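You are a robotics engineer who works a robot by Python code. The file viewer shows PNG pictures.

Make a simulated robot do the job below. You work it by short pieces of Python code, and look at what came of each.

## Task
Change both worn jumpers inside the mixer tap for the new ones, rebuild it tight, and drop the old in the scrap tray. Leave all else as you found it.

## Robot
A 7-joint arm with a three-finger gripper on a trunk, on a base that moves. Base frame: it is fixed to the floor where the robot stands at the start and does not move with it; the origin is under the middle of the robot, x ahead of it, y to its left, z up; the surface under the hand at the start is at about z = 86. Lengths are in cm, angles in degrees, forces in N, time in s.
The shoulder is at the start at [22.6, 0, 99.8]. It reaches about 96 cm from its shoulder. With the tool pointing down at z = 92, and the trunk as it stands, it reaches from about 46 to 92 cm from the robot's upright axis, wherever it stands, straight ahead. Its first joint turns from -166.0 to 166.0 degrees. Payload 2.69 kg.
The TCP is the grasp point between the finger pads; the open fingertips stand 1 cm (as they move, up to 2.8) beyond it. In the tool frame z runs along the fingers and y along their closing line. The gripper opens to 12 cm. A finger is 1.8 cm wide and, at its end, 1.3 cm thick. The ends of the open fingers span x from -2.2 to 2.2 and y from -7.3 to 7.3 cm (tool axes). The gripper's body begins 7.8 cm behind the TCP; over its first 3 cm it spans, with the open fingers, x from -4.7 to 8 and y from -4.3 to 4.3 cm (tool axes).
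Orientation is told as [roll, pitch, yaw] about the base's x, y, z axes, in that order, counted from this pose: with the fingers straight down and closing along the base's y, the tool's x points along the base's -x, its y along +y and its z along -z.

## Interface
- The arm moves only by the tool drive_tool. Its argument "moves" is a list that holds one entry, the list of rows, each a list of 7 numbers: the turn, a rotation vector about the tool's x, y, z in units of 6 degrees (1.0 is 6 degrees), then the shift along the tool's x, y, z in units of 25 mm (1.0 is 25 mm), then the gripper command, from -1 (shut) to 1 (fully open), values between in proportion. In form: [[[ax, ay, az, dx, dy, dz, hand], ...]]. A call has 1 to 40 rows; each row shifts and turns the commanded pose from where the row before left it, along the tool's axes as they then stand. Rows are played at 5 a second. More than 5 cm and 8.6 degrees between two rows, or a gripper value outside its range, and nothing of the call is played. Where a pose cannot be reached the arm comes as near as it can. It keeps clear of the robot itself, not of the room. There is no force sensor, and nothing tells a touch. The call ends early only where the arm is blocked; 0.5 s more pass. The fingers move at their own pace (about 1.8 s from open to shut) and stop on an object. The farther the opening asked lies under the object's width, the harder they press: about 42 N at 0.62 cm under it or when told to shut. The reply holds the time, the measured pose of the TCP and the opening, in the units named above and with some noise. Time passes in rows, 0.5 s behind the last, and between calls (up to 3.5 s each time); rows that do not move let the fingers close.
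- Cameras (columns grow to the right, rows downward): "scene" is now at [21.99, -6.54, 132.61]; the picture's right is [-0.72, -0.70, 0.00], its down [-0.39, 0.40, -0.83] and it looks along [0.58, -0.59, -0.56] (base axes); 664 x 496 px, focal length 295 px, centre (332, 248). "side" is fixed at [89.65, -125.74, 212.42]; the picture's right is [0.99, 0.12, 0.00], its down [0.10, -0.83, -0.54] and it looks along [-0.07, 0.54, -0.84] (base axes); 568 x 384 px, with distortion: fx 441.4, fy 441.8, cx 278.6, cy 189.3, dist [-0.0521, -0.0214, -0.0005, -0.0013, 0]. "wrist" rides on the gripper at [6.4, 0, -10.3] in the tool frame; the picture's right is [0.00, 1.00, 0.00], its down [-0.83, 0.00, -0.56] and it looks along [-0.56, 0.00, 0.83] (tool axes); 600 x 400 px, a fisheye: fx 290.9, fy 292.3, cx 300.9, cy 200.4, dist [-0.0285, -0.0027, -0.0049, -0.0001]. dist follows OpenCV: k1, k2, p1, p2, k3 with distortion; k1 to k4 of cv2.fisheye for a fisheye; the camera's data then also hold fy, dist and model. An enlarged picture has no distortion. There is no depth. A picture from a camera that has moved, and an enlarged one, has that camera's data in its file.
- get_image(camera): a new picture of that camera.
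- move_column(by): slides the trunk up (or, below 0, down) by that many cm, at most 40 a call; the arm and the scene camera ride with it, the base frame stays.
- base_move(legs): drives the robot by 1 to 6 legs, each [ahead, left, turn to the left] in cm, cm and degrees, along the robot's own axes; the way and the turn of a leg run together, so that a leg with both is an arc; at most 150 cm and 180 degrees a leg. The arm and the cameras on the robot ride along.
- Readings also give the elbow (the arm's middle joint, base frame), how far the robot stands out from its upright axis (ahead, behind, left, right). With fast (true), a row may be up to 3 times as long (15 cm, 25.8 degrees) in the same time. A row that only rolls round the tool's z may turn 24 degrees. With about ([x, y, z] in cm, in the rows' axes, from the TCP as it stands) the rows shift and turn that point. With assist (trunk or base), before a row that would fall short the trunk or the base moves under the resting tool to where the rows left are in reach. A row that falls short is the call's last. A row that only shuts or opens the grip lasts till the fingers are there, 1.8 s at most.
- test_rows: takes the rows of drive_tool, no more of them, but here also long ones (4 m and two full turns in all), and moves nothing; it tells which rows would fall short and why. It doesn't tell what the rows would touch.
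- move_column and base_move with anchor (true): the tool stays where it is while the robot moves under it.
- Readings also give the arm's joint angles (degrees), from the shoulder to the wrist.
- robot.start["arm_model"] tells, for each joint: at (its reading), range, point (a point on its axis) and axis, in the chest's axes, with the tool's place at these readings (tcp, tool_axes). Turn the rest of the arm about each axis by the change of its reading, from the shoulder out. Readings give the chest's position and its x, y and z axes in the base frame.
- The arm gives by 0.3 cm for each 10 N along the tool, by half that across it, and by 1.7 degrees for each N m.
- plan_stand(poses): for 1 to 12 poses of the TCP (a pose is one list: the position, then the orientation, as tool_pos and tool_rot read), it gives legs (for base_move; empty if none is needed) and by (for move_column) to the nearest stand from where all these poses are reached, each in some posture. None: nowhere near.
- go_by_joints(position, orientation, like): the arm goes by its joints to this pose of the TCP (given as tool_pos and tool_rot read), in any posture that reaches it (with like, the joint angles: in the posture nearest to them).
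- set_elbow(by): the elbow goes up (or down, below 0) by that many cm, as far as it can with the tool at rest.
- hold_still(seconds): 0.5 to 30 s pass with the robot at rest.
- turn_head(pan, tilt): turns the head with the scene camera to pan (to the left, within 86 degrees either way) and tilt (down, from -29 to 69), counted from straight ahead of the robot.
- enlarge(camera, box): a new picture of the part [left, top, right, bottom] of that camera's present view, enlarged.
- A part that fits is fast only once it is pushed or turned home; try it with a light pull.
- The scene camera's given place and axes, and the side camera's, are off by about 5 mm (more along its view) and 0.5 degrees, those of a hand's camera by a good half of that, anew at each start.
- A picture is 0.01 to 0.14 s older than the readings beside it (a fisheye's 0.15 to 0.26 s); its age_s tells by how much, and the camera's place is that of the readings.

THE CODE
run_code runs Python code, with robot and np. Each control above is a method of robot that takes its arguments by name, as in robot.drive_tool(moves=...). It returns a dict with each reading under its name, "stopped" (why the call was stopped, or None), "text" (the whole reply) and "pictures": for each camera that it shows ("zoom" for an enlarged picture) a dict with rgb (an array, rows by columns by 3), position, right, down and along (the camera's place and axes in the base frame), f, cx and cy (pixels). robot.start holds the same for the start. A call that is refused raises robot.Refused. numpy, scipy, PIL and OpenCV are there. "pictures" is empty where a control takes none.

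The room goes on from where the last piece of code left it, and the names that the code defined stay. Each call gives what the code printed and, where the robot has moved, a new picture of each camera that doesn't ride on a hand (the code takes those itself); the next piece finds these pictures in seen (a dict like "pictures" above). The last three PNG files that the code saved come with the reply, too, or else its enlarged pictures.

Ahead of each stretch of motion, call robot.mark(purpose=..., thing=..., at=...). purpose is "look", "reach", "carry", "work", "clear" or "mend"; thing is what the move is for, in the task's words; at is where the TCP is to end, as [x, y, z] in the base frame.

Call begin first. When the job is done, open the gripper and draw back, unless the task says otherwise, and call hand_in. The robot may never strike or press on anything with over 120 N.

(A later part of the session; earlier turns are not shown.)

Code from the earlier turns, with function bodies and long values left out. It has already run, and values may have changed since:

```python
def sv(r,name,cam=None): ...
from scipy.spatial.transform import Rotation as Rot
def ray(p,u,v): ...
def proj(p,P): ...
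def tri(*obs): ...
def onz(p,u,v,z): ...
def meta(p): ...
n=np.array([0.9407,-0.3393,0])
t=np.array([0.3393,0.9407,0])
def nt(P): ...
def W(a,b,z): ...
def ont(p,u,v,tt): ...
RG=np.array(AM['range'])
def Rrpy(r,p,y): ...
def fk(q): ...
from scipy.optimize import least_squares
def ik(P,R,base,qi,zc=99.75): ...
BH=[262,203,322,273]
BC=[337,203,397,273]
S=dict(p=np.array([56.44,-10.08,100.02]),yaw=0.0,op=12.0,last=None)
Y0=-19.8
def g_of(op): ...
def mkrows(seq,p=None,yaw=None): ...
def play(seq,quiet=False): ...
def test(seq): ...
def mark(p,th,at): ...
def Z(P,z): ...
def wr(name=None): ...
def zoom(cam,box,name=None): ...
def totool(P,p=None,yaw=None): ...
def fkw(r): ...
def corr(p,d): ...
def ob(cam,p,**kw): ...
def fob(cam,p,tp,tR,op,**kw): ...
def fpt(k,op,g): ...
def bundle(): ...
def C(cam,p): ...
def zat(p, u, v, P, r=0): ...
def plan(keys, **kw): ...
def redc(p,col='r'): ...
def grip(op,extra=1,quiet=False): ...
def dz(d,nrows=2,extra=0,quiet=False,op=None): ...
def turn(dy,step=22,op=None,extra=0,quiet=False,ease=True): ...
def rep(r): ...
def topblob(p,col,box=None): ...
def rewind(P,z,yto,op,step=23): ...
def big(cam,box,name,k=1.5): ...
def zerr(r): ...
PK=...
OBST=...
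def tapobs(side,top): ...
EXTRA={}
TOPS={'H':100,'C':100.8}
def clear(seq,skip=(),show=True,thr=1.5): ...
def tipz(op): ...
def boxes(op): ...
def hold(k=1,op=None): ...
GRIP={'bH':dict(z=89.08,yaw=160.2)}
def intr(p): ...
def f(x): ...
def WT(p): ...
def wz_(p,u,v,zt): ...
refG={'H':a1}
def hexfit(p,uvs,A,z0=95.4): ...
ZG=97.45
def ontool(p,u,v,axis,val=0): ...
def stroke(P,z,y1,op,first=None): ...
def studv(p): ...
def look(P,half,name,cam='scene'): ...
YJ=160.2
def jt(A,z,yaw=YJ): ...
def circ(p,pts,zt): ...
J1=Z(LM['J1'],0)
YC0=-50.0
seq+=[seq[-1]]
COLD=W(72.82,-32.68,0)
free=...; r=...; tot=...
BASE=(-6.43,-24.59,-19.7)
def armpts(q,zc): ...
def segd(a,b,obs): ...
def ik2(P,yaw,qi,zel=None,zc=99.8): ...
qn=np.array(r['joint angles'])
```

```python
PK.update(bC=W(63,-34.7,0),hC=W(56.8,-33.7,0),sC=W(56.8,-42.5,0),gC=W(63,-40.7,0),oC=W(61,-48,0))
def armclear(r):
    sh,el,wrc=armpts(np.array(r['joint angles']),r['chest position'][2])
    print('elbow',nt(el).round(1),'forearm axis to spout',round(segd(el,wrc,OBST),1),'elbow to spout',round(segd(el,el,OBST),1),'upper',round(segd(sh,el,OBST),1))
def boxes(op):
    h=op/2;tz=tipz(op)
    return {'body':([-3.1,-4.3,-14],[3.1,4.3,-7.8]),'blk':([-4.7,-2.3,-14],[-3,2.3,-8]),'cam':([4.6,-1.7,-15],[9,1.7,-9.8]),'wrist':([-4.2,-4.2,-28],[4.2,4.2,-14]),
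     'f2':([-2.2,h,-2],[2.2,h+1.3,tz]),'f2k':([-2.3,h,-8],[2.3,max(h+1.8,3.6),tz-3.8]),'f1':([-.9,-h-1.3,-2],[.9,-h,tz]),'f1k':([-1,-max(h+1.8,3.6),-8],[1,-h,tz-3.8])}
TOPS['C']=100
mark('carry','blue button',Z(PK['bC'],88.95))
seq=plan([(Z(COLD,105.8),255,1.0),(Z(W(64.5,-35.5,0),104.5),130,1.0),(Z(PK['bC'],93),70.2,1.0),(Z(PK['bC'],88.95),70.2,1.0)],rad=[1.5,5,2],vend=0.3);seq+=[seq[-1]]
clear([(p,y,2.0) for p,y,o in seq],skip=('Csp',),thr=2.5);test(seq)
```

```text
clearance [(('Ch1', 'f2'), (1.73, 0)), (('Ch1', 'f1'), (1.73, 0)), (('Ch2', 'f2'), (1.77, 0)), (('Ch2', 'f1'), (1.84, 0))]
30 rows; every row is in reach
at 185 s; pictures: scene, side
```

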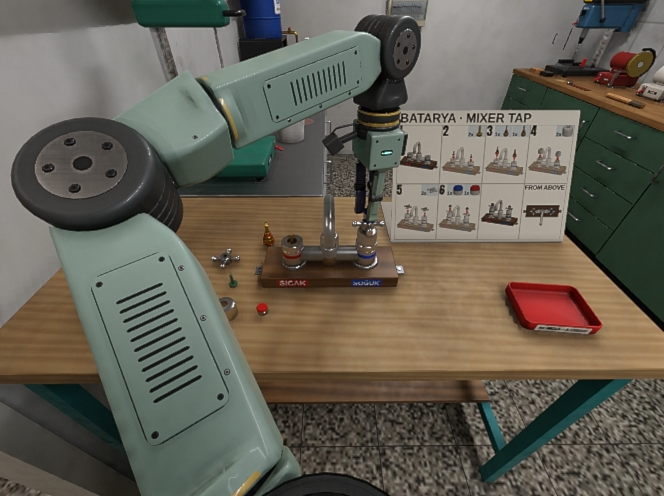

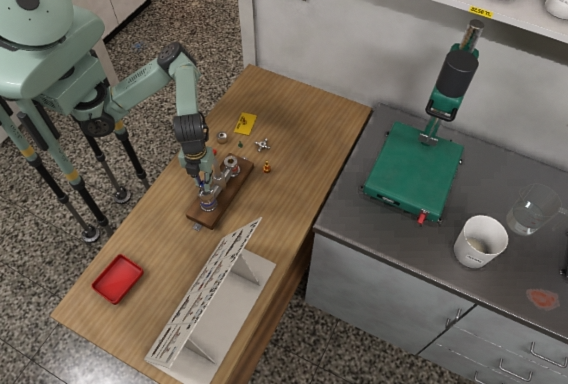

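```python
r=play(seq);armclear(r);print(zerr(r))
c2=zoom('wrist',[215,90,395,270],'z2.png')
a1=zoom('scene',[250,120,430,340],'z3.png')
```

```text
t 191.0 cmd [ 63.   -34.7   88.95] 70.2 | err [ 0.16 -0.09  0.17] fk [ 0.11 -0.11  0.09] rp [0.1, -0.1] yawerr 0.5 open 1.96 q7 14.4 q6 96.5 
elbow [ 50.5  -1.3 107.6] forearm axis to spout 6.1 elbow to spout 25.6 upper 24.2
0.12801880424940748
at 191 s; pictures: scene, side, z2.png, z3.png
```

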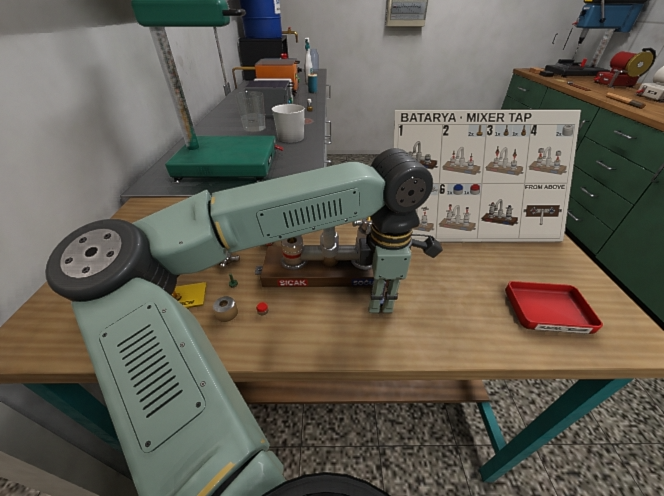

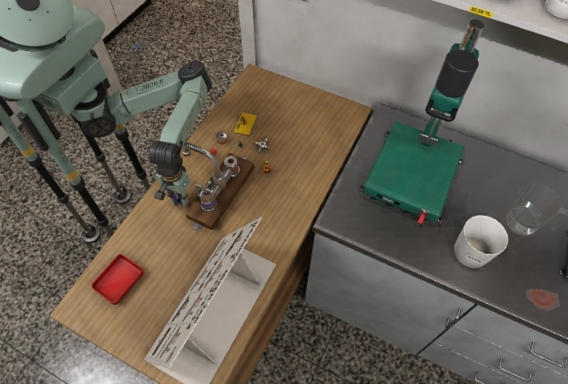

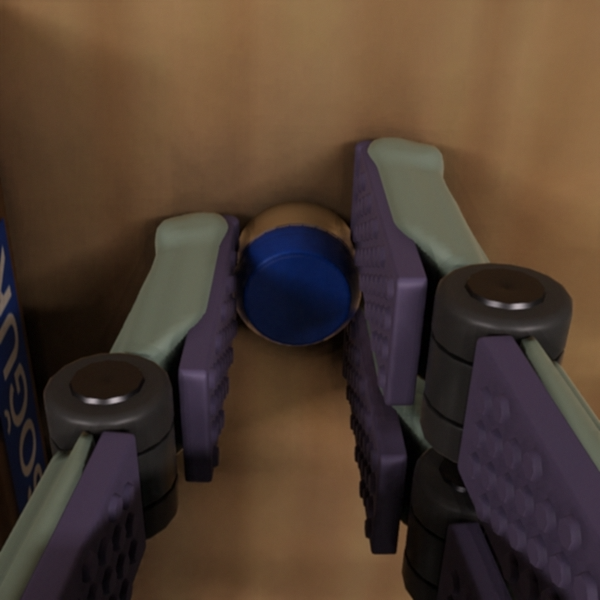

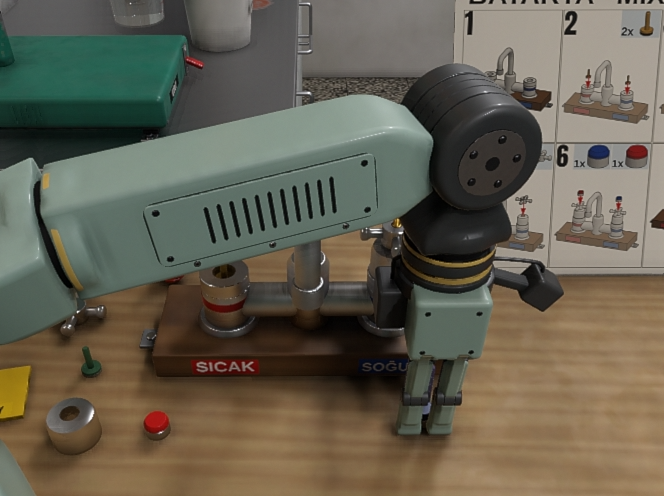

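```python
GRIP['bC']=dict(z=89.08,yaw=70.2)
PK.update(gC=W(82.5,-19.5,0),oC=W(62.7,-41,0))
mark('clear','blue button',Z(PK['bC'],92))
r=play([(Z(PK['bC'],89.05),70.2,3.6)],quiet=True)
COLD=W(72.87,-32.70,0)
mark('reach','cold handle',Z(COLD,100.3))
seq=plan([(Z(PK['bC'],93),70.2,3.6),(Z(W(64.5,-36,0),104),20,7.4),(Z(COLD,104.4),Y0,7.4),(Z(COLD,102.4),Y0,7.4)],rad=[2,5,1.5],vend=0.4);seq+=[seq[-1]]
clear(seq,thr=2.5)
r=play(seq)
a1=zoom('scene',[330,185,410,255],'z1.png')
c1=zoom('wrist',[185,60,425,300],'z3.png')
```

```text
clearance [(('bend1', 'f2k'), (1.2, 14)), (('bend2', 'f2k'), (1.2, 14)), (('top', 'f2k'), (1.22, 16)), (('Ch2', 'f2'), (1.28, 16))]
t 195.4 cmd [ 72.87 -32.7  102.4 ] -19.8 | err [-0.07 -0.21 -0.03] fk [ 0.   -0.    0.08] rp [-0.1, 0.2] yawerr 0.3 open 7.34 q7 121.6 q6 109.6
at 195 s; pictures: scene, side, z1.png, z3.png
```

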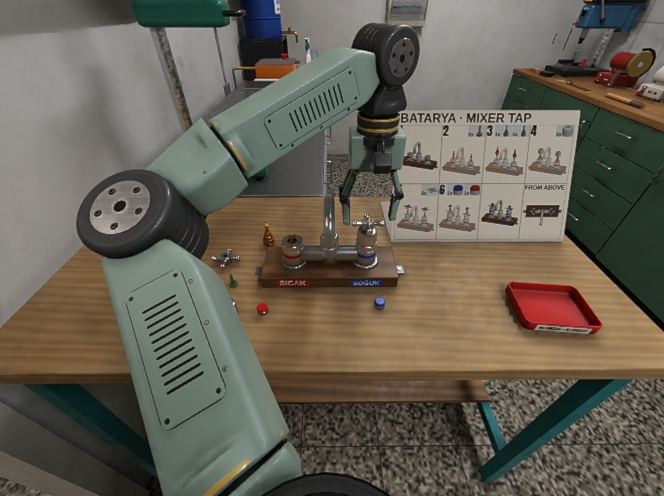

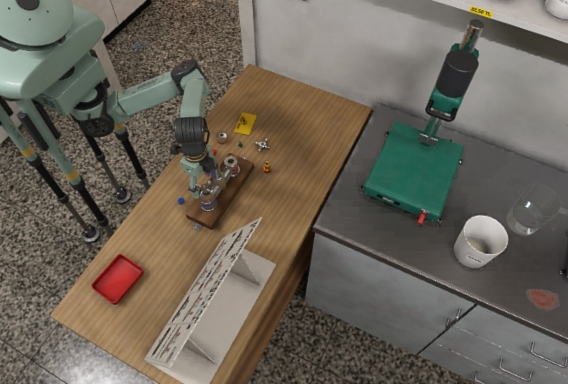

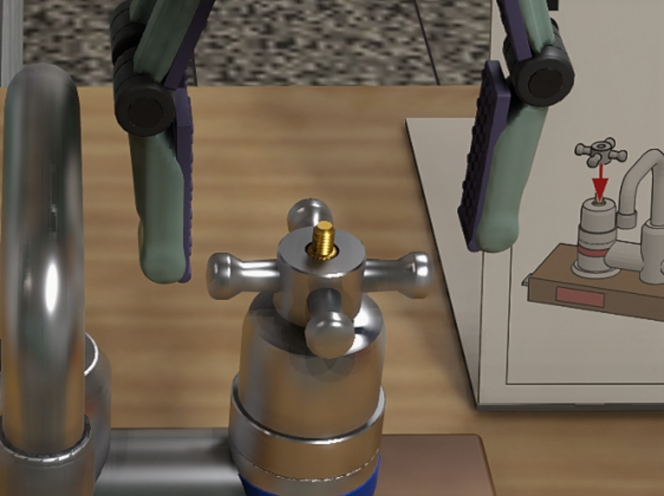

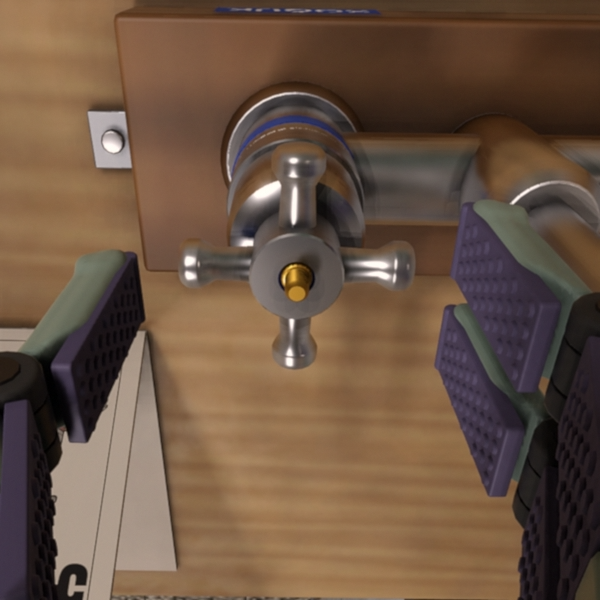

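```python
mark('reach','cold handle',Z(COLD,100.3))
seq=plan([(Z(COLD,100.3),Y0,7.4)],v=1.5,vend=0.4)
r=play(seq+[(Z(COLD,100.3),Y0,5.2)]*2)
assert 5.9<r['opening']<6.4
mark('carry','cold handle',Z(PK['hC'],88.6))
r=dz(0.8,2)
assert zerr(r)>-0.35
TOPS['C']=97.4
seq=plan([(Z(COLD,105.2),Y0,5.2),(Z(W(60,-34.6,0),103.5),Y0,5.2),(Z(PK['hC'],93),Y0,5.2),(Z(PK['hC'],88.6),Y0,5.2)],rad=[1.3,5,2],vend=0.3);seq+=[seq[-1]]
assert clear([(p,y,6.2) for p,y,o in seq],thr=2.5)>1.0
r=play(seq);armclear(r);print(zerr(r))
c1=zoom('wrist',[185,60,425,300],'z3.png')
```

```text
t 197.5 cmd [ 72.87 -32.7  100.3 ] -19.8 | err [-0.06 -0.04  0.07] fk [ 0.02 -0.02  0.11] rp [0.0, 0.2] yawerr 0.3 open 6.15 q7 122.1 q6 105.2 
t 198.4 cmd [ 72.87 -32.7  101.1 ] -19.8 | err [-0.09 -0.18  0.01] fk [ 0.04 -0.09  0.07] rp [0.0, 0.2] yawerr 0.3 open 6.15 q7 122.3 q6 105.8 
clearance [(('riser', 'f2k'), (1.8, 0)), (('bend1', 'f2k'), (1.8, 0)), (('bend2', 'f2k'), (1.8, 0)), (('top', 'f2k'), (1.81, 0))]
t 200.8 cmd [ 56.8 -33.7  88.6] -19.8 | err [ 0.09 -0.07  0.12] fk [-0.09 -0.05  0.12] rp [0.0, 0.2] yawerr 0.3 open 6.15 q7 99.7 q6 92.1 
elbow [ 47.3   1.1 109.6] forearm axis to spout 9.5 elbow to spout 29.5 upper 27.2
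0.12218747258741303
at 201 s; pictures: scene, side, z3.png
```

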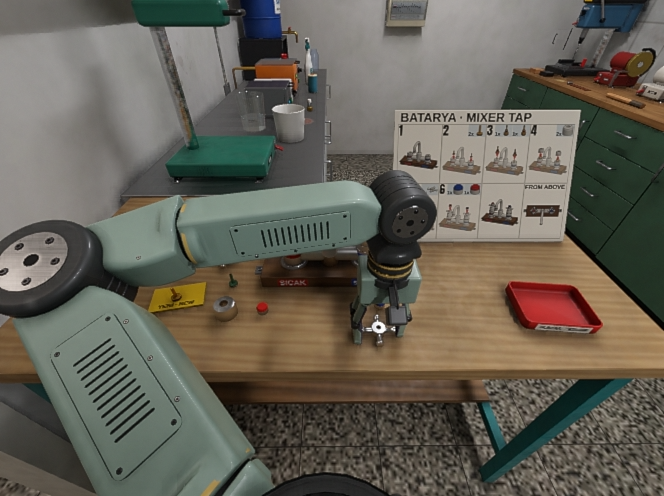

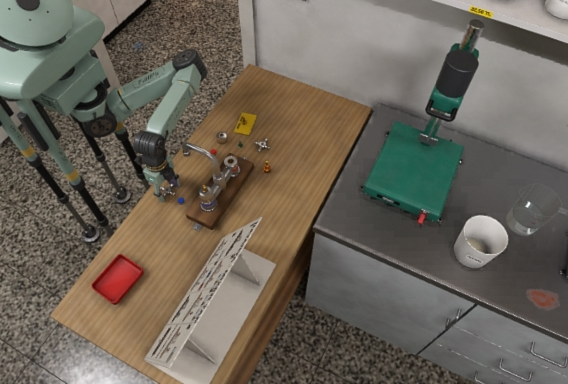

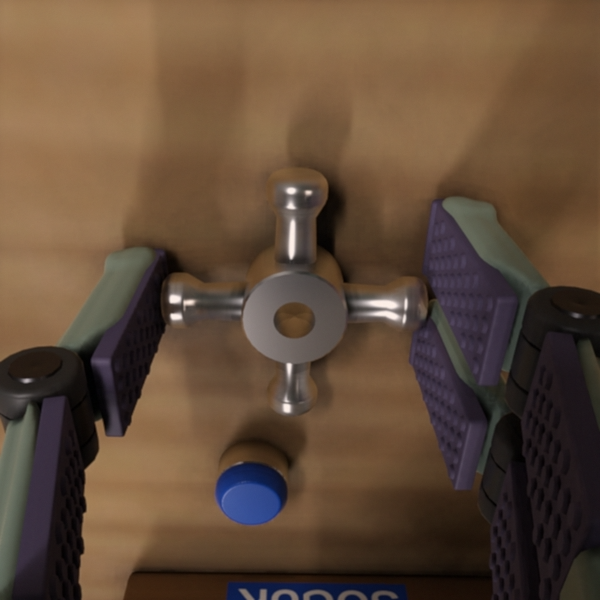

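```python
GRIP['hC']=dict(z=88.68,yaw=Y0,ztap=100.3)
mark('clear','cold handle',Z(PK['hC'],92))
r=play([(Z(PK['hC'],88.68),Y0,7.4)],quiet=True)
mark('reach','cold shroud',Z(COLD,97.5))
seq=plan([(Z(PK['hC'],93),Y0,7.4),(Z(W(61,-34.6,0),103),Y0,5.4),(Z(COLD,104.4),Y0,5.4),(Z(COLD,97.5),Y0,5.4)],rad=[2,5,1.8],vend=0.4)
assert clear(seq,skip=('Cbody','Csp'),thr=2.5)>1.0
r=play(seq+[(Z(COLD,97.5),Y0,2.8)]*2)
assert 3.7<r['opening']<4.1
c0=zoom('wrist',[185,60,425,300],'z2.png')
mark('carry','cold shroud',Z(PK['sC'],88.95))
r=dz(0.8,2)
assert zerr(r)>-0.35
TOPS['C']=95.5
seq=plan([(Z(COLD,105.4),Y0,2.8),(Z(W(61,-40,0),103.5),Y0,2.8),(Z(PK['sC'],93.5),Y0,2.8),(Z(PK['sC'],88.95),Y0,2.8)],rad=[1.3,5,2],vend=0.3,acc=1.0);seq+=[seq[-1]]
assert clear([(p,y,3.9) for p,y,o in seq],skip=('Cbody','Csp'))>1.0
r=play(seq);armclear(r);print(zerr(r))
b1=big('side',[188,170,228,210],'z1.png',1.5)
c1=zoom('wrist',[185,60,425,300],'z3.png')
```

```text
clearance [(('hub', 'f2'), (1.9, 11)), (('riser', 'f2k'), (2.2, 8)), (('bend1', 'f2k'), (2.2, 8)), (('bend2', 'f2k'), (2.2, 8))]
t 205.5 cmd [ 72.87 -32.7   97.5 ] -19.8 | err [ 0.07 -0.11  0.01] fk [ 0.   -0.03 -0.05] rp [-0.1, 0.2] yawerr 0.3 open 3.91 q7 120.9 q6 103.3 
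t 206.3 cmd [ 72.87 -32.7   98.3 ] -19.8 | err [-0.12 -0.16 -0.16] fk [ 0.03 -0.01 -0.13] rp [-0.1, 0.2] yawerr 0.3 open 3.91 q7 121.1 q6 103.8 
clearance (('top', 'body'), (2.51, 0))
t 209.4 cmd [ 56.8  -42.5   88.95] -19.8 | err [ 0.17 -0.12  0.14] fk [ 0.14 -0.12  0.05] rp [-0.1, 0.2] yawerr 0.3 open 3.91 q7 89.5 q6 91.3 
elbow [ 53.7  -6.6 110.4] forearm axis to spout 8.9 elbow to spout 20.2 upper 19.6
0.09294487842674926
at 209 s; pictures: scene, side, z2.png, z1.png, z3.png
```

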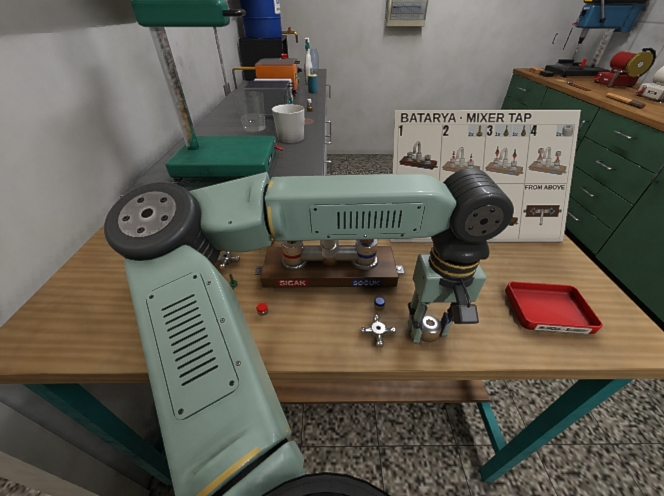

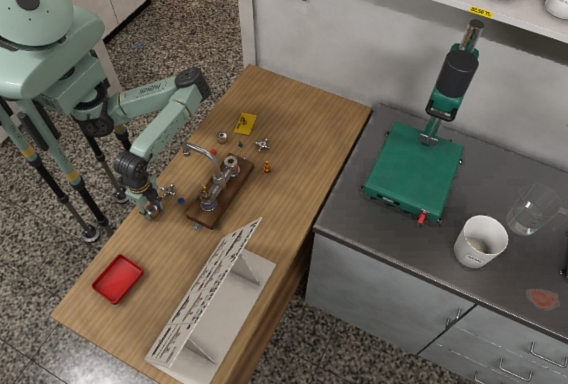

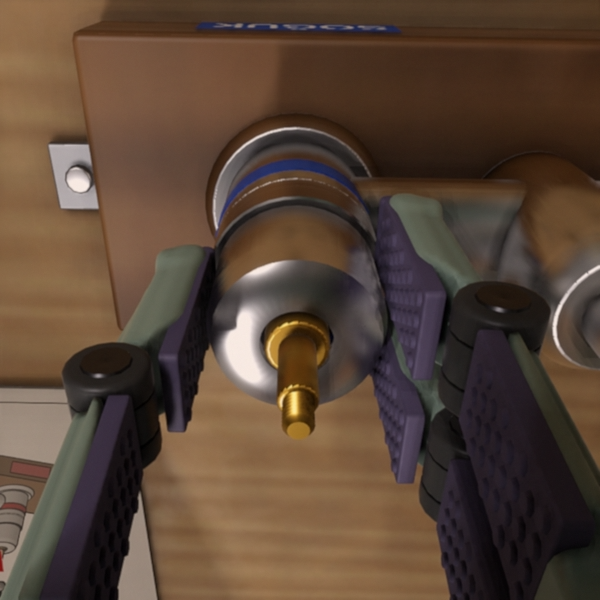

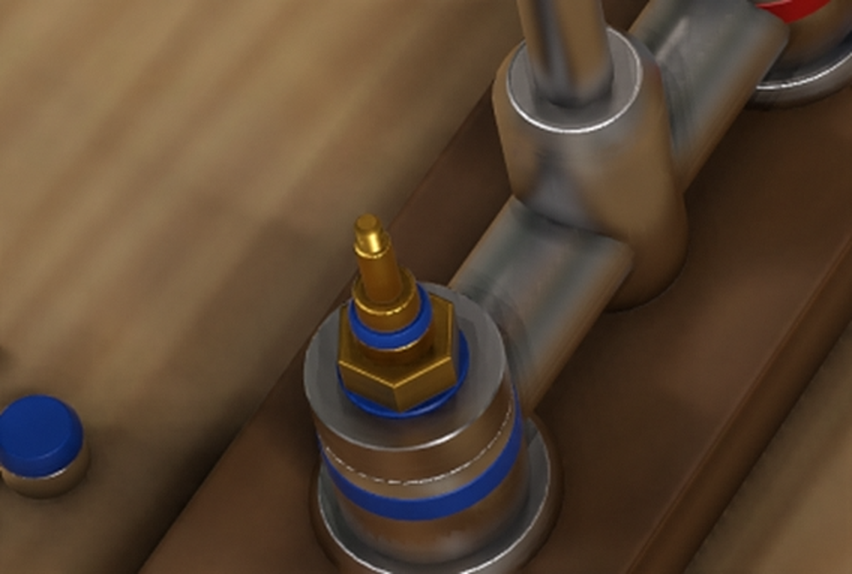

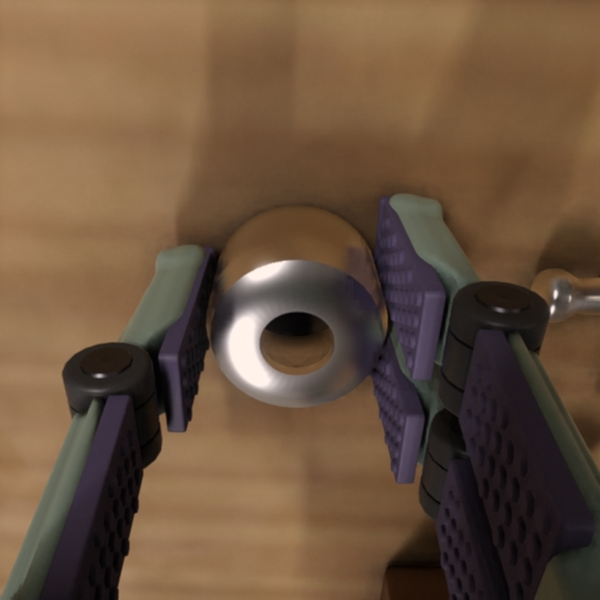

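```python
GRIP['sC']=dict(z=89.08,yaw=Y0,ztap=97.5)
pD=C('side',b1)
print('side top',hexfit(pD,[(0,394/1.5,388/1.5),(1,452/1.5,358/1.5),(2,451/1.5,304/1.5),(-1,340/1.5,362/1.5),(-2,342/1.5,306/1.5)],W(72.87,-32.6,0)))
mark('clear','cold shroud',Z(PK['sC'],93))
r=play([(Z(PK['sC'],89.05),Y0,5.4)],quiet=True)
YC=-20.2
mark('reach','cold headgear',Z(COLD,ZG))
seq=plan([(Z(PK['sC'],94),Y0,5.4),(Z(W(61,-40,0),102.5),Y0,4.0),(Z(COLD,104.4),YC,4.0),(Z(COLD,ZG),YC,4.0)],rad=[2,5,1.8],vend=0.4);seq+=[seq[-1]]
assert clear(seq,skip=('Cbody','Csp'))>1.0
r=play(seq)
clear(turn(240),skip=('Cbody','Csp'))
refG['C']=zoom('scene',BC,'z1.png')
c1=zoom('wrist',[215,90,395,270],'z3.png')
```

```text
side top (array([ 9.5490e+01,  1.4000e+00,  2.8001e+02, -1.0000e-02]), np.float64(2.6))
clearance (('bend2', 'body'), (2.38, 11))
t 213.1 cmd [ 72.87 -32.7   97.45] -20.2 | err [ 0.05 -0.11 -0.11] fk [-0.02 -0.08 -0.06] rp [-0.1, 0.1] yawerr 0.2 open 3.98 q7 121.7 q6 102.2 
clearance [(('bend1', 'body'), (1.48, 2)), (('bend2', 'body'), (1.48, 2))]
at 213 s; pictures: scene, side, z1.png, z3.png
```

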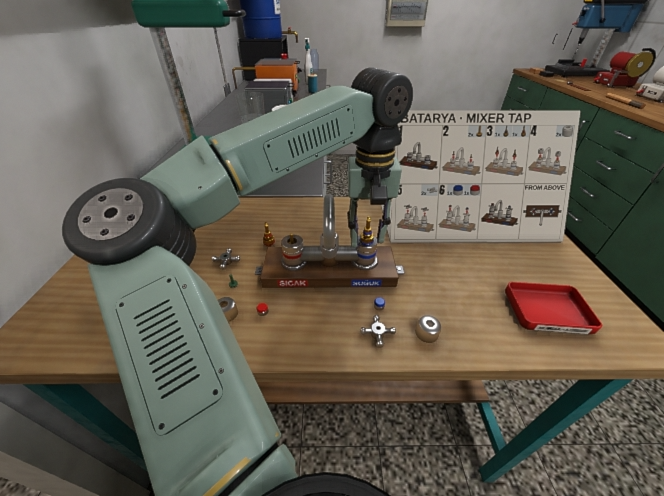

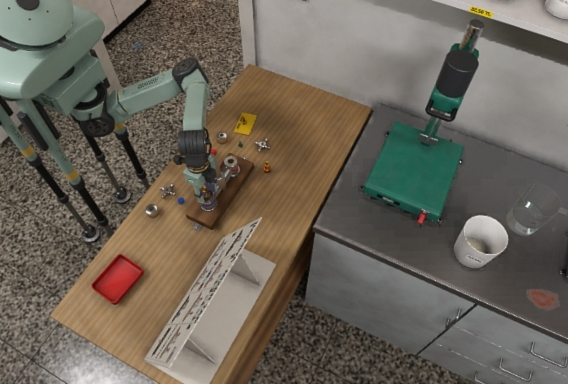

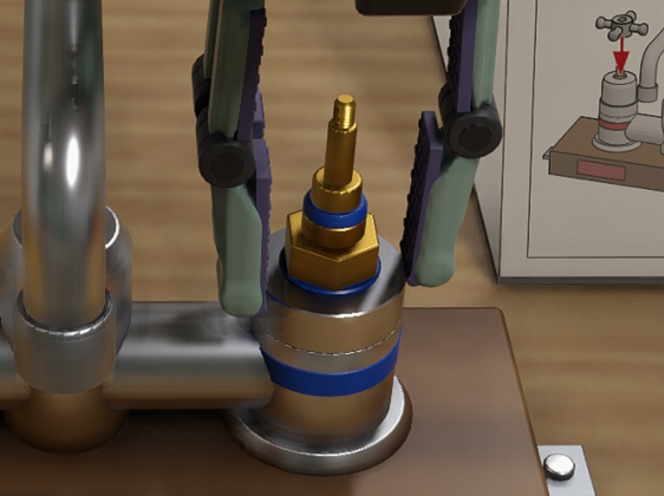

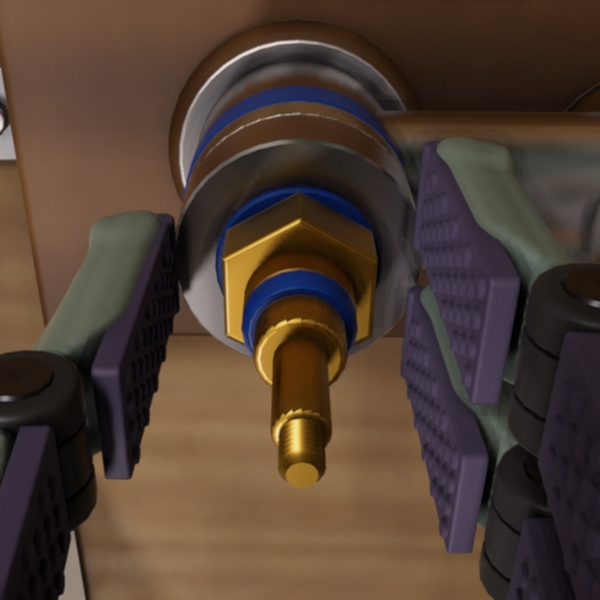

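```python
mark('work','cold headgear',Z(COLD,98.4))
r=play(hold(2,1.2)+[(S['p'].copy(),YC+a,1.2) for a in (4,10,18,28,40)])
assert r['opening']<2.6
r=play(stroke(COLD,ZG+0.25,219.8,1.2))
tot=240;free=False
for i in range(1,6):
    zg=ZG+0.18*tot/360
    r=play(rewind(COLD,zg,YC,3.9)+[(Z(COLD,zg),YC,3.9),(Z(COLD,zg),YC,1.2)],quiet=True)
    yend=219.8 if i!=4 else 159.8
    r=play(stroke(COLD,zg+(0.35 if i<3 else 0.55),yend,1.2));tot+=yend-YC
    assert r['opening']<2.6
    if i>=3 and zerr(r)>-0.17: free=True;break
print(free,tot)
c2=zoom('wrist',[215,90,395,270],'z2.png')
a1=zoom('scene',BC,'z3.png')
```

```text
t 215.5 cmd [ 72.87 -32.7   97.45] 19.8 | err [-0.03 -0.1   0.06] fk [ 0.   -0.13  0.14] rp [-0.1, 0.1] yawerr 0.4 open 2.49 q7 83.2 q6 98.2 
t 217.9 cmd [ 72.87 -32.7   97.7 ] 219.8 | err [ 0.08 -0.06  0.  ] fk [ 0.07 -0.02 -0.15] rp [-0.1, 0.2] yawerr 0.7 open 2.49 q7 -116.8 q6 98.2 
t 224.7 cmd [ 72.87 -32.7   97.92] 219.8 | err [ 0.13 -0.01 -0.31] fk [ 0.13  0.01 -0.15] rp [-0.3, 0.2] yawerr 0.4 open 2.49 q7 -116.1 q6 97.7 
t 231.5 cmd [ 72.87 -32.7   98.04] 219.8 | err [ 0.06 -0.04 -0.25] fk [ 0.11 -0.09 -0.11] rp [-0.3, -0.1] yawerr 0.6 open 2.49 q7 -116.0 q6 97.1 
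t 238.1 cmd [ 72.87 -32.7   98.36] 219.8 | err [ 0.1  -0.01 -0.36] fk [ 0.13 -0.08 -0.34] rp [0.0, -0.1] yawerr 0.7 open 2.49 q7 -117.0 q6 99.1 
t 244.6 cmd [ 72.87 -32.7   98.48] 159.8 | err [ 0.09 -0.13 -0.02] fk [ 0.09 -0.09  0.07] rp [0.0, -0.1] yawerr 0.6 open 2.49 q7 -56.3 q6 98.5 
True 1140.0
at 245 s; pictures: scene, side, z2.png, z3.png
```

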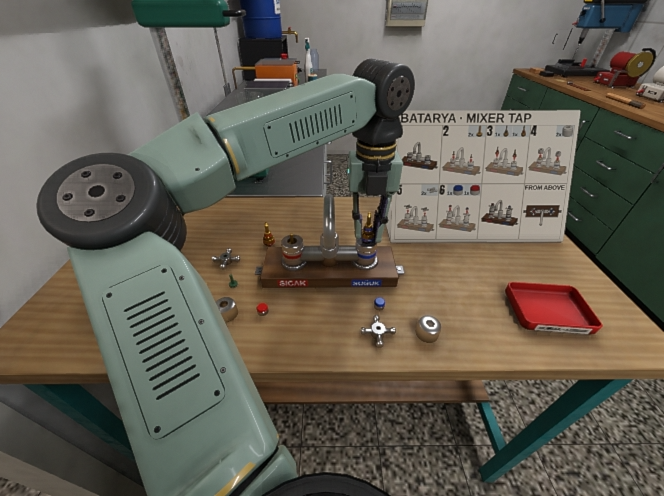

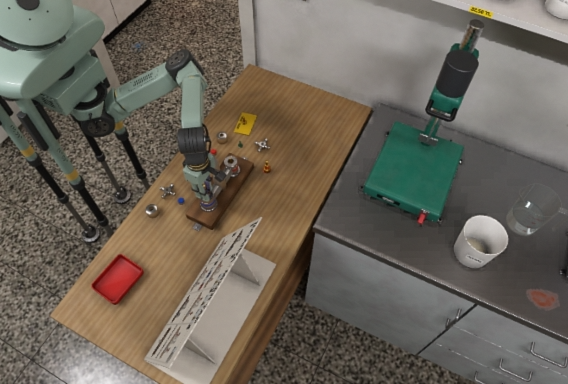

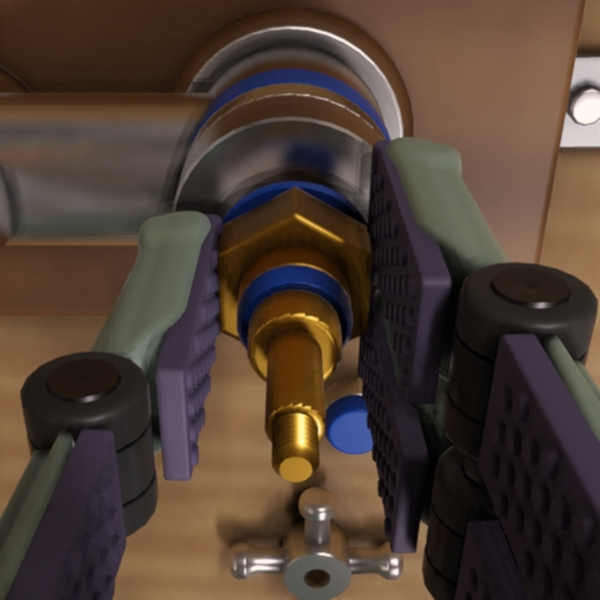

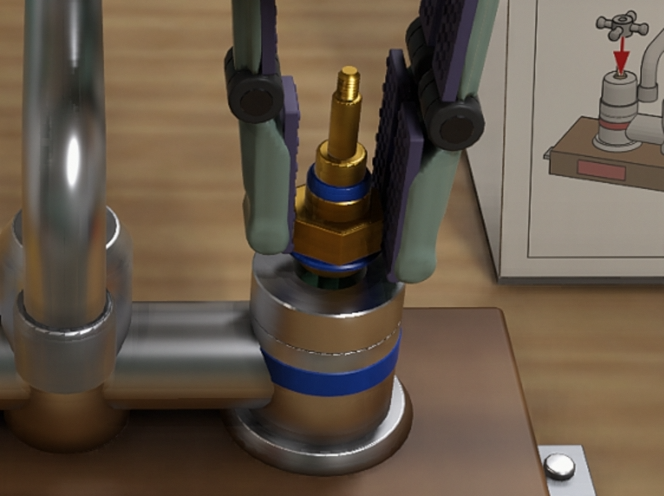

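```python
q=ik2(Z(PK['gC'],89.4),159.8,np.array(r['joint angles']),106);sh,el,wrc=armpts(q,99.8);print(nt(el),segd(el,wrc,OBST))
assert segd(el,wrc,OBST)>6.5
TOPS['C']=96
mark('carry','cold headgear',Z(PK['gC'],89.42))
seq=plan([(Z(COLD,102.8),159.8,1.2),(Z(W(80.5,-29.5,0),102.3),159.8,1.2),(Z(W(82.5,-21,0),98),159.8,1.2),(Z(PK['gC'],93),159.8,1.2),(Z(PK['gC'],89.42),159.8,1.2)],rad=[1.4,4,3,2],vend=0.25,acc=0.9,v=3.5);seq+=[seq[-1]]
assert clear([(p,y,2.5) for p,y,o in seq],skip=('Cbody','Csp'),thr=3)>1.2
r=play(seq);armclear(r);print(zerr(r))
a1=zoom('scene',BC,'z1.png')
c2=zoom('wrist',[215,90,395,270],'z2.png')
```

```text
[ 51.61  -1.98 106.1 ] 11.248334625251458
clearance [(('riser', 'f1k'), (2.46, 3)), (('bend1', 'f1k'), (2.46, 3)), (('top', 'body'), (2.54, 0)), (('bend2', 'body'), (2.55, 0))]
t 247.4 cmd [ 82.5  -19.5   89.42] 159.8 | err [-0.   -0.03  0.2 ] fk [-0.05 -0.03  0.23] rp [-0.1, -0.1] yawerr 0.4 open 2.49 q7 -34.3 q6 94.8 
elbow [ 50.8  -2.2 109.3] forearm axis to spout 11.7 elbow to spout 25.0 upper 23.7
0.21381346759189057
at 247 s; pictures: scene, side, z1.png, z2.png
```

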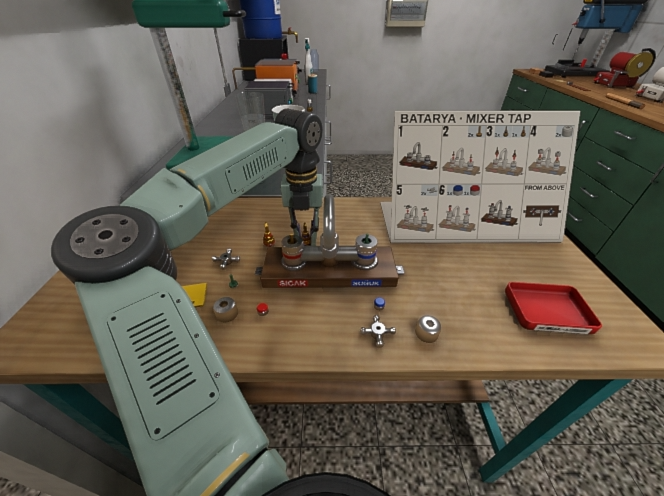

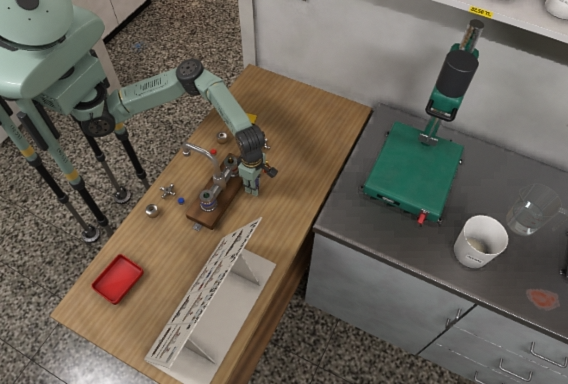

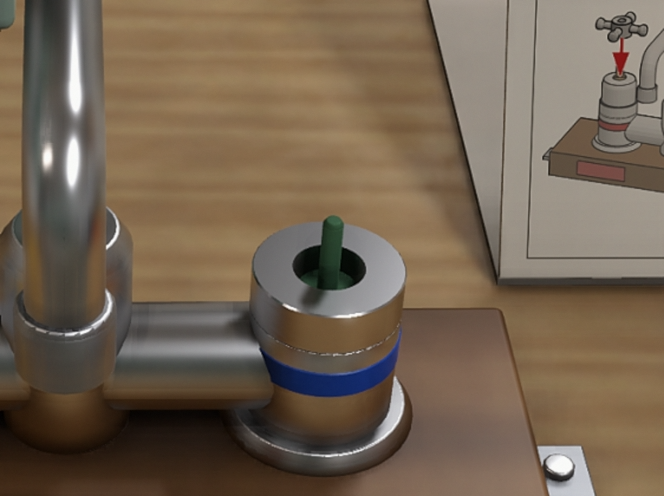

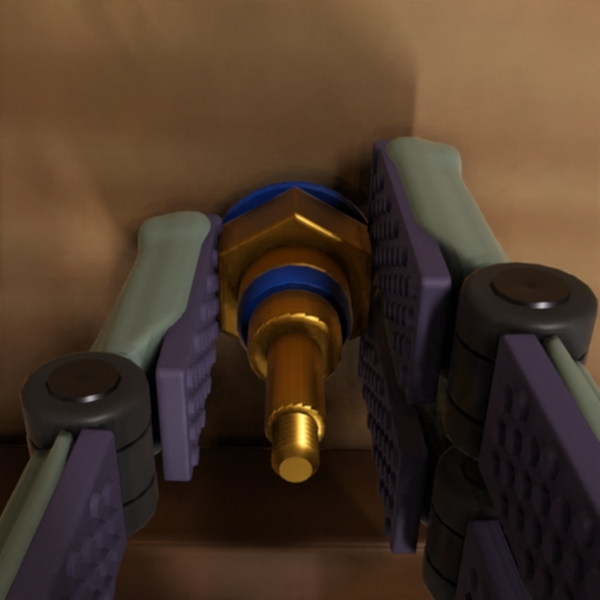

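```python
GRIP['gC']=dict(z=89.6,yaw=159.8,ztap=ZG)
mark('clear','cold headgear',Z(PK['gC'],96))
r=play([(Z(PK['gC'],89.58),159.8,4.0)],quiet=True)
EXTRA['gC']=(Z(PK['gC'],86),Z(PK['gC'],91.9),0.45)
PC=jt(COLD-0.08*n+0.03*t,97.35)
mark('reach','worn jumper, cold side',PC)
seq=plan([(Z(PK['gC'],97),159.8,4.0),(Z(W(80,-27,0),101),YJ,2.0),(Z(PC-0.8*t+1.5*n,101),YJ,2.0),(Z(PC,100),YJ,2.0),(PC,YJ,2.0)],rad=[1.2,4,1.5,1],vend=0.35);seq+=[seq[-1]]
assert clear(seq,skip=('Cbody','Csp'),thr=3)>1.2
r=play(seq)
a1=zoom('scene',[332,205,402,265],'z1.png')
c2=zoom('wrist',[245,100,365,220],'z2.png')
```

```text
clearance [(('gC', 'f2'), (1.55, 0)), (('gC', 'f2k'), (1.55, 0)), (('gC', 'f1'), (1.55, 0)), (('gC', 'f1k'), (1.55, 0))]
t 250.8 cmd [ 72.14 -32.67  97.35] 160.2 | err [-0.02 -0.07 -0.15] fk [ 0.07 -0.04 -0.1 ] rp [0.3, -0.3] yawerr 0.6 open 2.0 q7 -57.7 q6 97.3
at 251 s; pictures: scene, side, z1.png, z2.png
```

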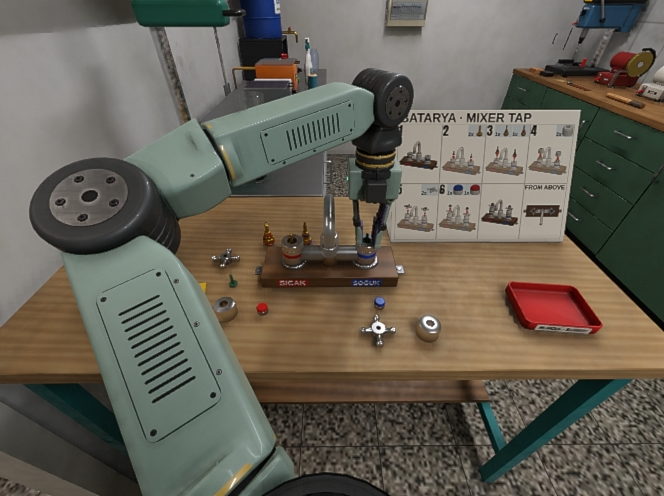

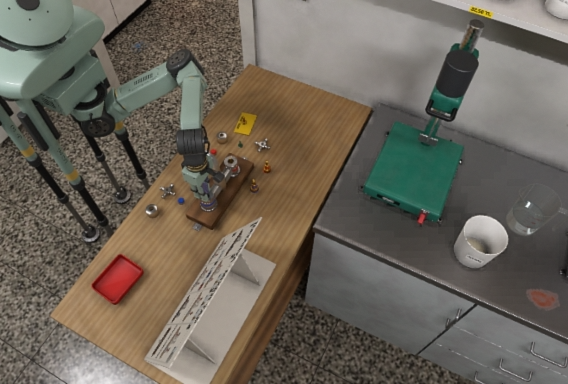

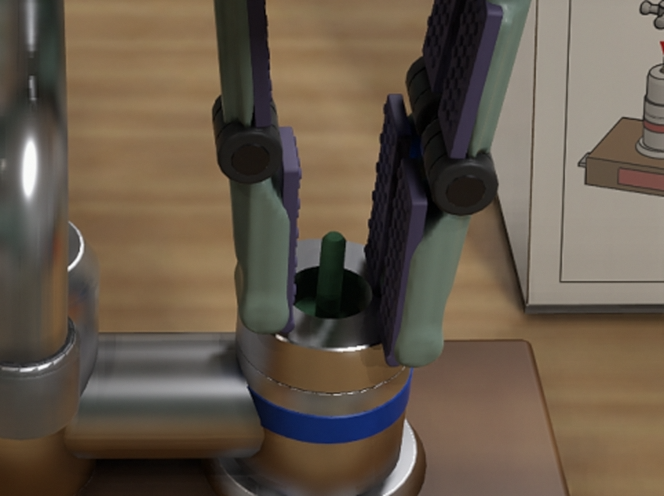

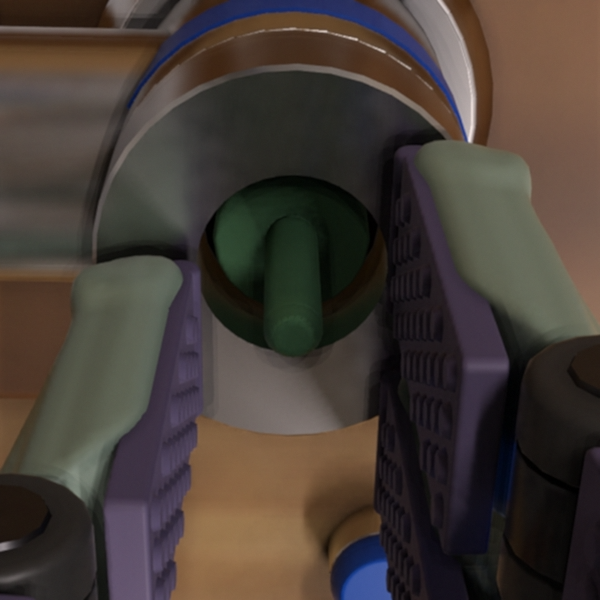

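```python
print(wz_(c2,293,334,1.35),circ(c2,[(295,65),(290,435),(93,235),(150,119),(440,123)],3.0))
PC=PC+0.13*n
mark('work','worn jumper, cold side',Z(PC,100.5))
r=play([(PC,YJ,2.0),(PC,YJ,0.25),(PC,YJ,0.25),(PC,YJ,0.25)])
boreC=zoom('wrist',[245,100,365,220],'z2.png')
```

```text
[ 0.81 -0.02  1.35] (array([ 0.81, -0.02]), 2.144)
t 252.0 cmd [ 72.27 -32.67  97.35] 160.2 | err [ 0.11 -0.03 -0.02] fk [ 0.07 -0.02 -0.12] rp [0.3, -0.3] yawerr 0.6 open 0.61 q7 -57.5 q6 97.3
at 252 s; pictures: scene, side, z2.png
```

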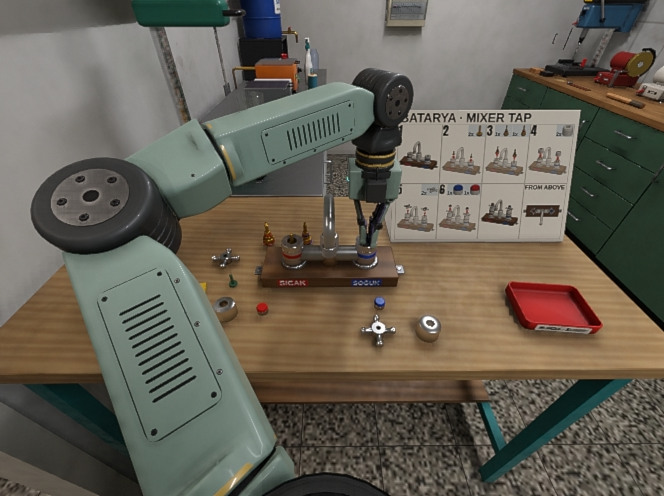

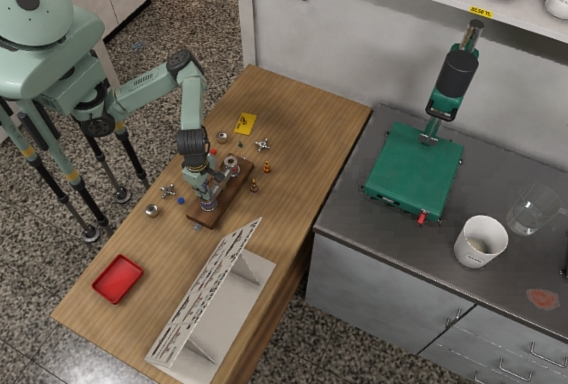

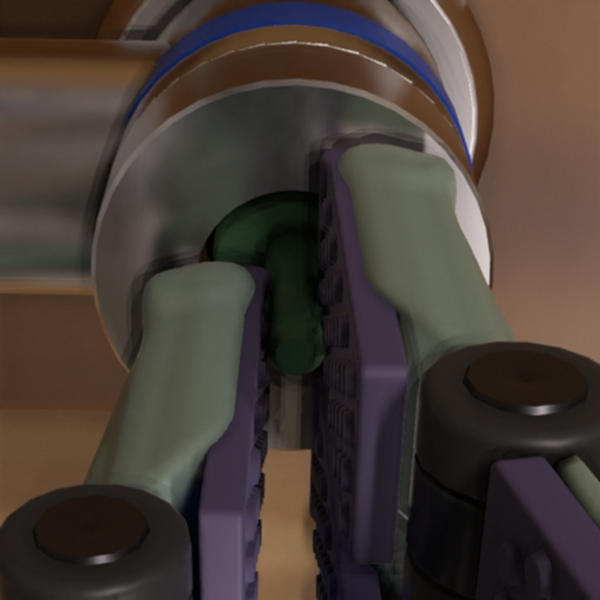

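```python
PK['oC']=W(62.3,-41,0)
q=ik2(jt(PK['oC'],90.15),YJ,np.array(r['joint angles']),107);sh,el,wrc=armpts(q,99.8);print(nt(el),segd(el,wrc,OBST))
assert segd(el,wrc,OBST)>5.5
mark('carry','worn jumper, cold side',jt(PK['oC'],90.13))
seq=plan([(Z(PC,101),YJ,0.25),(jt(W(64,-39.7,0),99.5),YJ,0.25),(jt(PK['oC'],94),YJ,0.25),(jt(PK['oC'],90.13),YJ,0.25)],rad=[1.2,4,2],vend=0.25,acc=0.8);seq+=[seq[-1]]
assert clear([(p,y,0.6) for p,y,o in seq],skip=('Cbody','Csp'),thr=3)>1.2
r=play(seq);armclear(r);print(zerr(r))
c3=zoom('wrist',[245,100,365,220],'z3.png')
b1=big('side',[170,170,228,220],'z1.png',1.5)
```

```text
[ 54.48  -6.18 107.07] 6.505267094138189
clearance [(('top', 'body'), (2.36, 0)), (('bend2', 'body'), (2.37, 0)), (('bend1', 'body'), (2.44, 0))]
t 254.7 cmd [ 61.65 -41.    90.13] 160.2 | err [-0.01 -0.21  0.  ] fk [-0.07 -0.15  0.16] rp [0.2, -0.3] yawerr 0.6 open 0.61 q7 -82.3 q6 92.4 
elbow [ 53.2  -6.  111. ] forearm axis to spout 8.2 elbow to spout 21.1 upper 20.4
0.08245332009934714
at 255 s; pictures: scene, side, z3.png, z1.png
```

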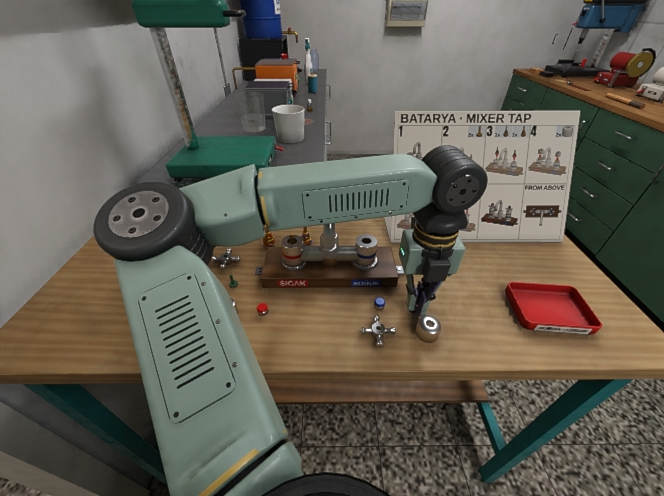

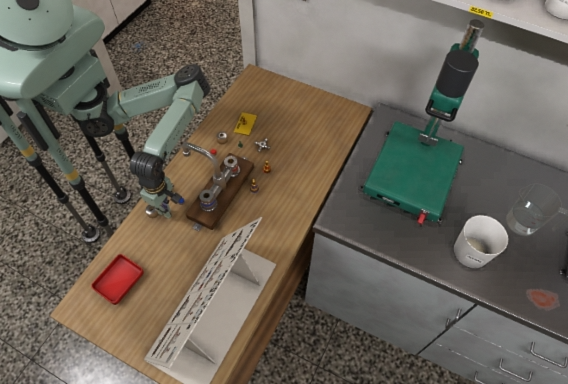

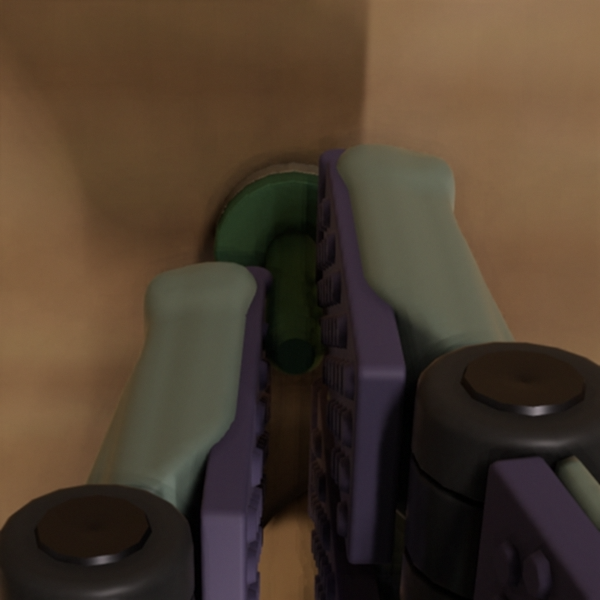

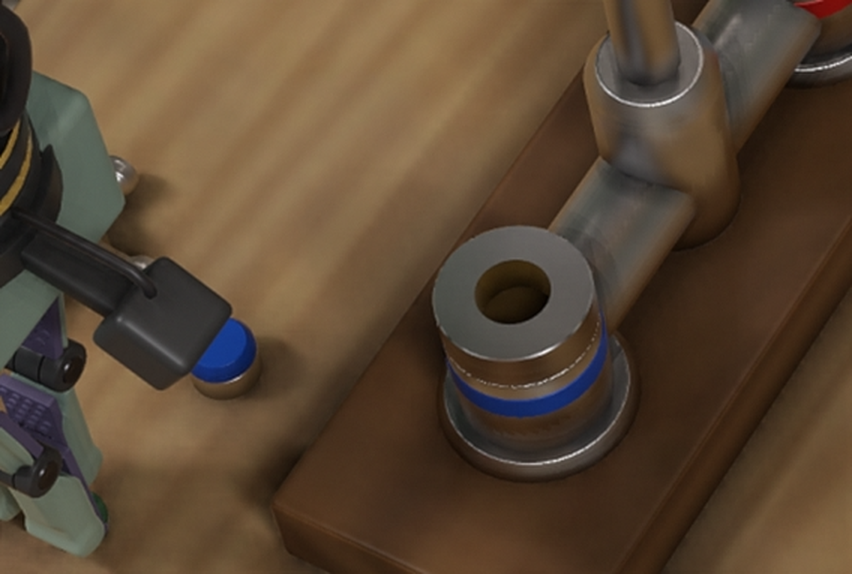

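```python
GRIP['oC']=dict(z=90.25,yaw=YJ)
mark('clear','worn jumper, cold side',jt(PK['oC'],93))
r=play(hold(1,1.9),quiet=True)
EXTRA['oC']=(Z(PK['oC'],86),Z(PK['oC'],88.7),0.35)
PJ=jt(J1-0.02*t,90.7)
mark('reach','new jumper',PJ)
seq=plan([(jt(PK['oC'],95),YJ,1.9),(W(56,-31,101),YJ,1.9),(W(56,-19,101),YJ,1.9),(Z(PJ,95.5),YJ,1.9),(PJ,YJ,1.9)],rad=[1.8,5,5,2.2],vend=0.35,v=4.5);seq+=[seq[-1]]
assert clear(seq,thr=3)>1.2
test(seq)
r=play(seq)
c2=zoom('wrist',[245,100,365,220],'z2.png')
```

```text
clearance [(('oC', 'f2'), (0.6, 0)), (('oC', 'f1'), (0.6, 0)), (('tip', 'f2k'), (2.22, 7)), (('bend3', 'f2k'), (2.42, 7))]
Traceback (most recent call last):
  File "code72", line 8, in <module>
    assert clear(seq,thr=3)>1.2
           ^^^^^^^^^^^^^^^^^^^^
AssertionError
at 256 s; pictures: scene, side
```

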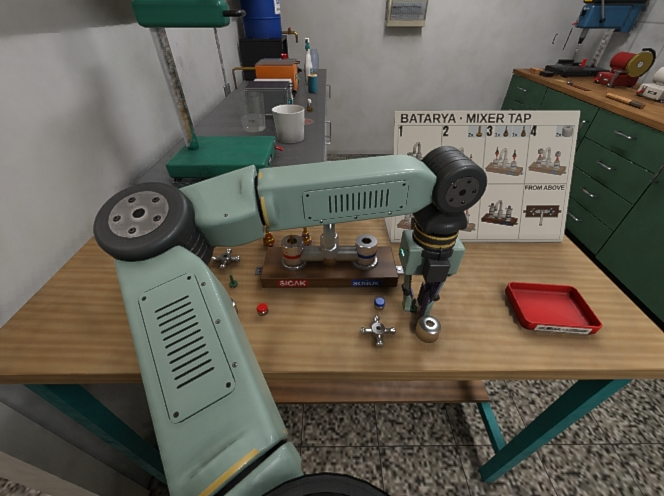

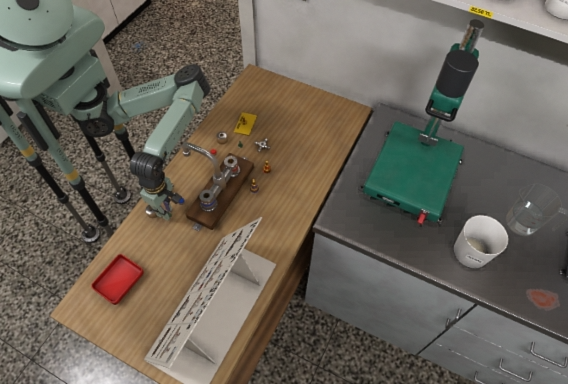

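```python
assert clear(seq,skip=('oC',),thr=3)>1.2
tr=robot.test_rows(moves=[mkrows(seq)])['text'];print(tr);assert 'every row' in tr
r=play(seq)
c2=zoom('wrist',[245,100,365,220],'z2.png')
```

```text
clearance [(('tip', 'f2k'), (2.22, 7)), (('bend3', 'f2k'), (2.42, 7)), (('tip', 'f2'), (2.5, 6)), (('bend3', 'f2'), (2.78, 6))]
every row is in reach
t 259.4 cmd [64.11  4.88 90.7 ] 160.2 | err [-0.12 -0.19  0.04] fk [-0.23 -0.15 -0.03] rp [0.1, -0.2] yawerr 0.5 open 1.91 q7 -13.8 q6 97.3
at 259 s; pictures: scene, side, z2.png
```

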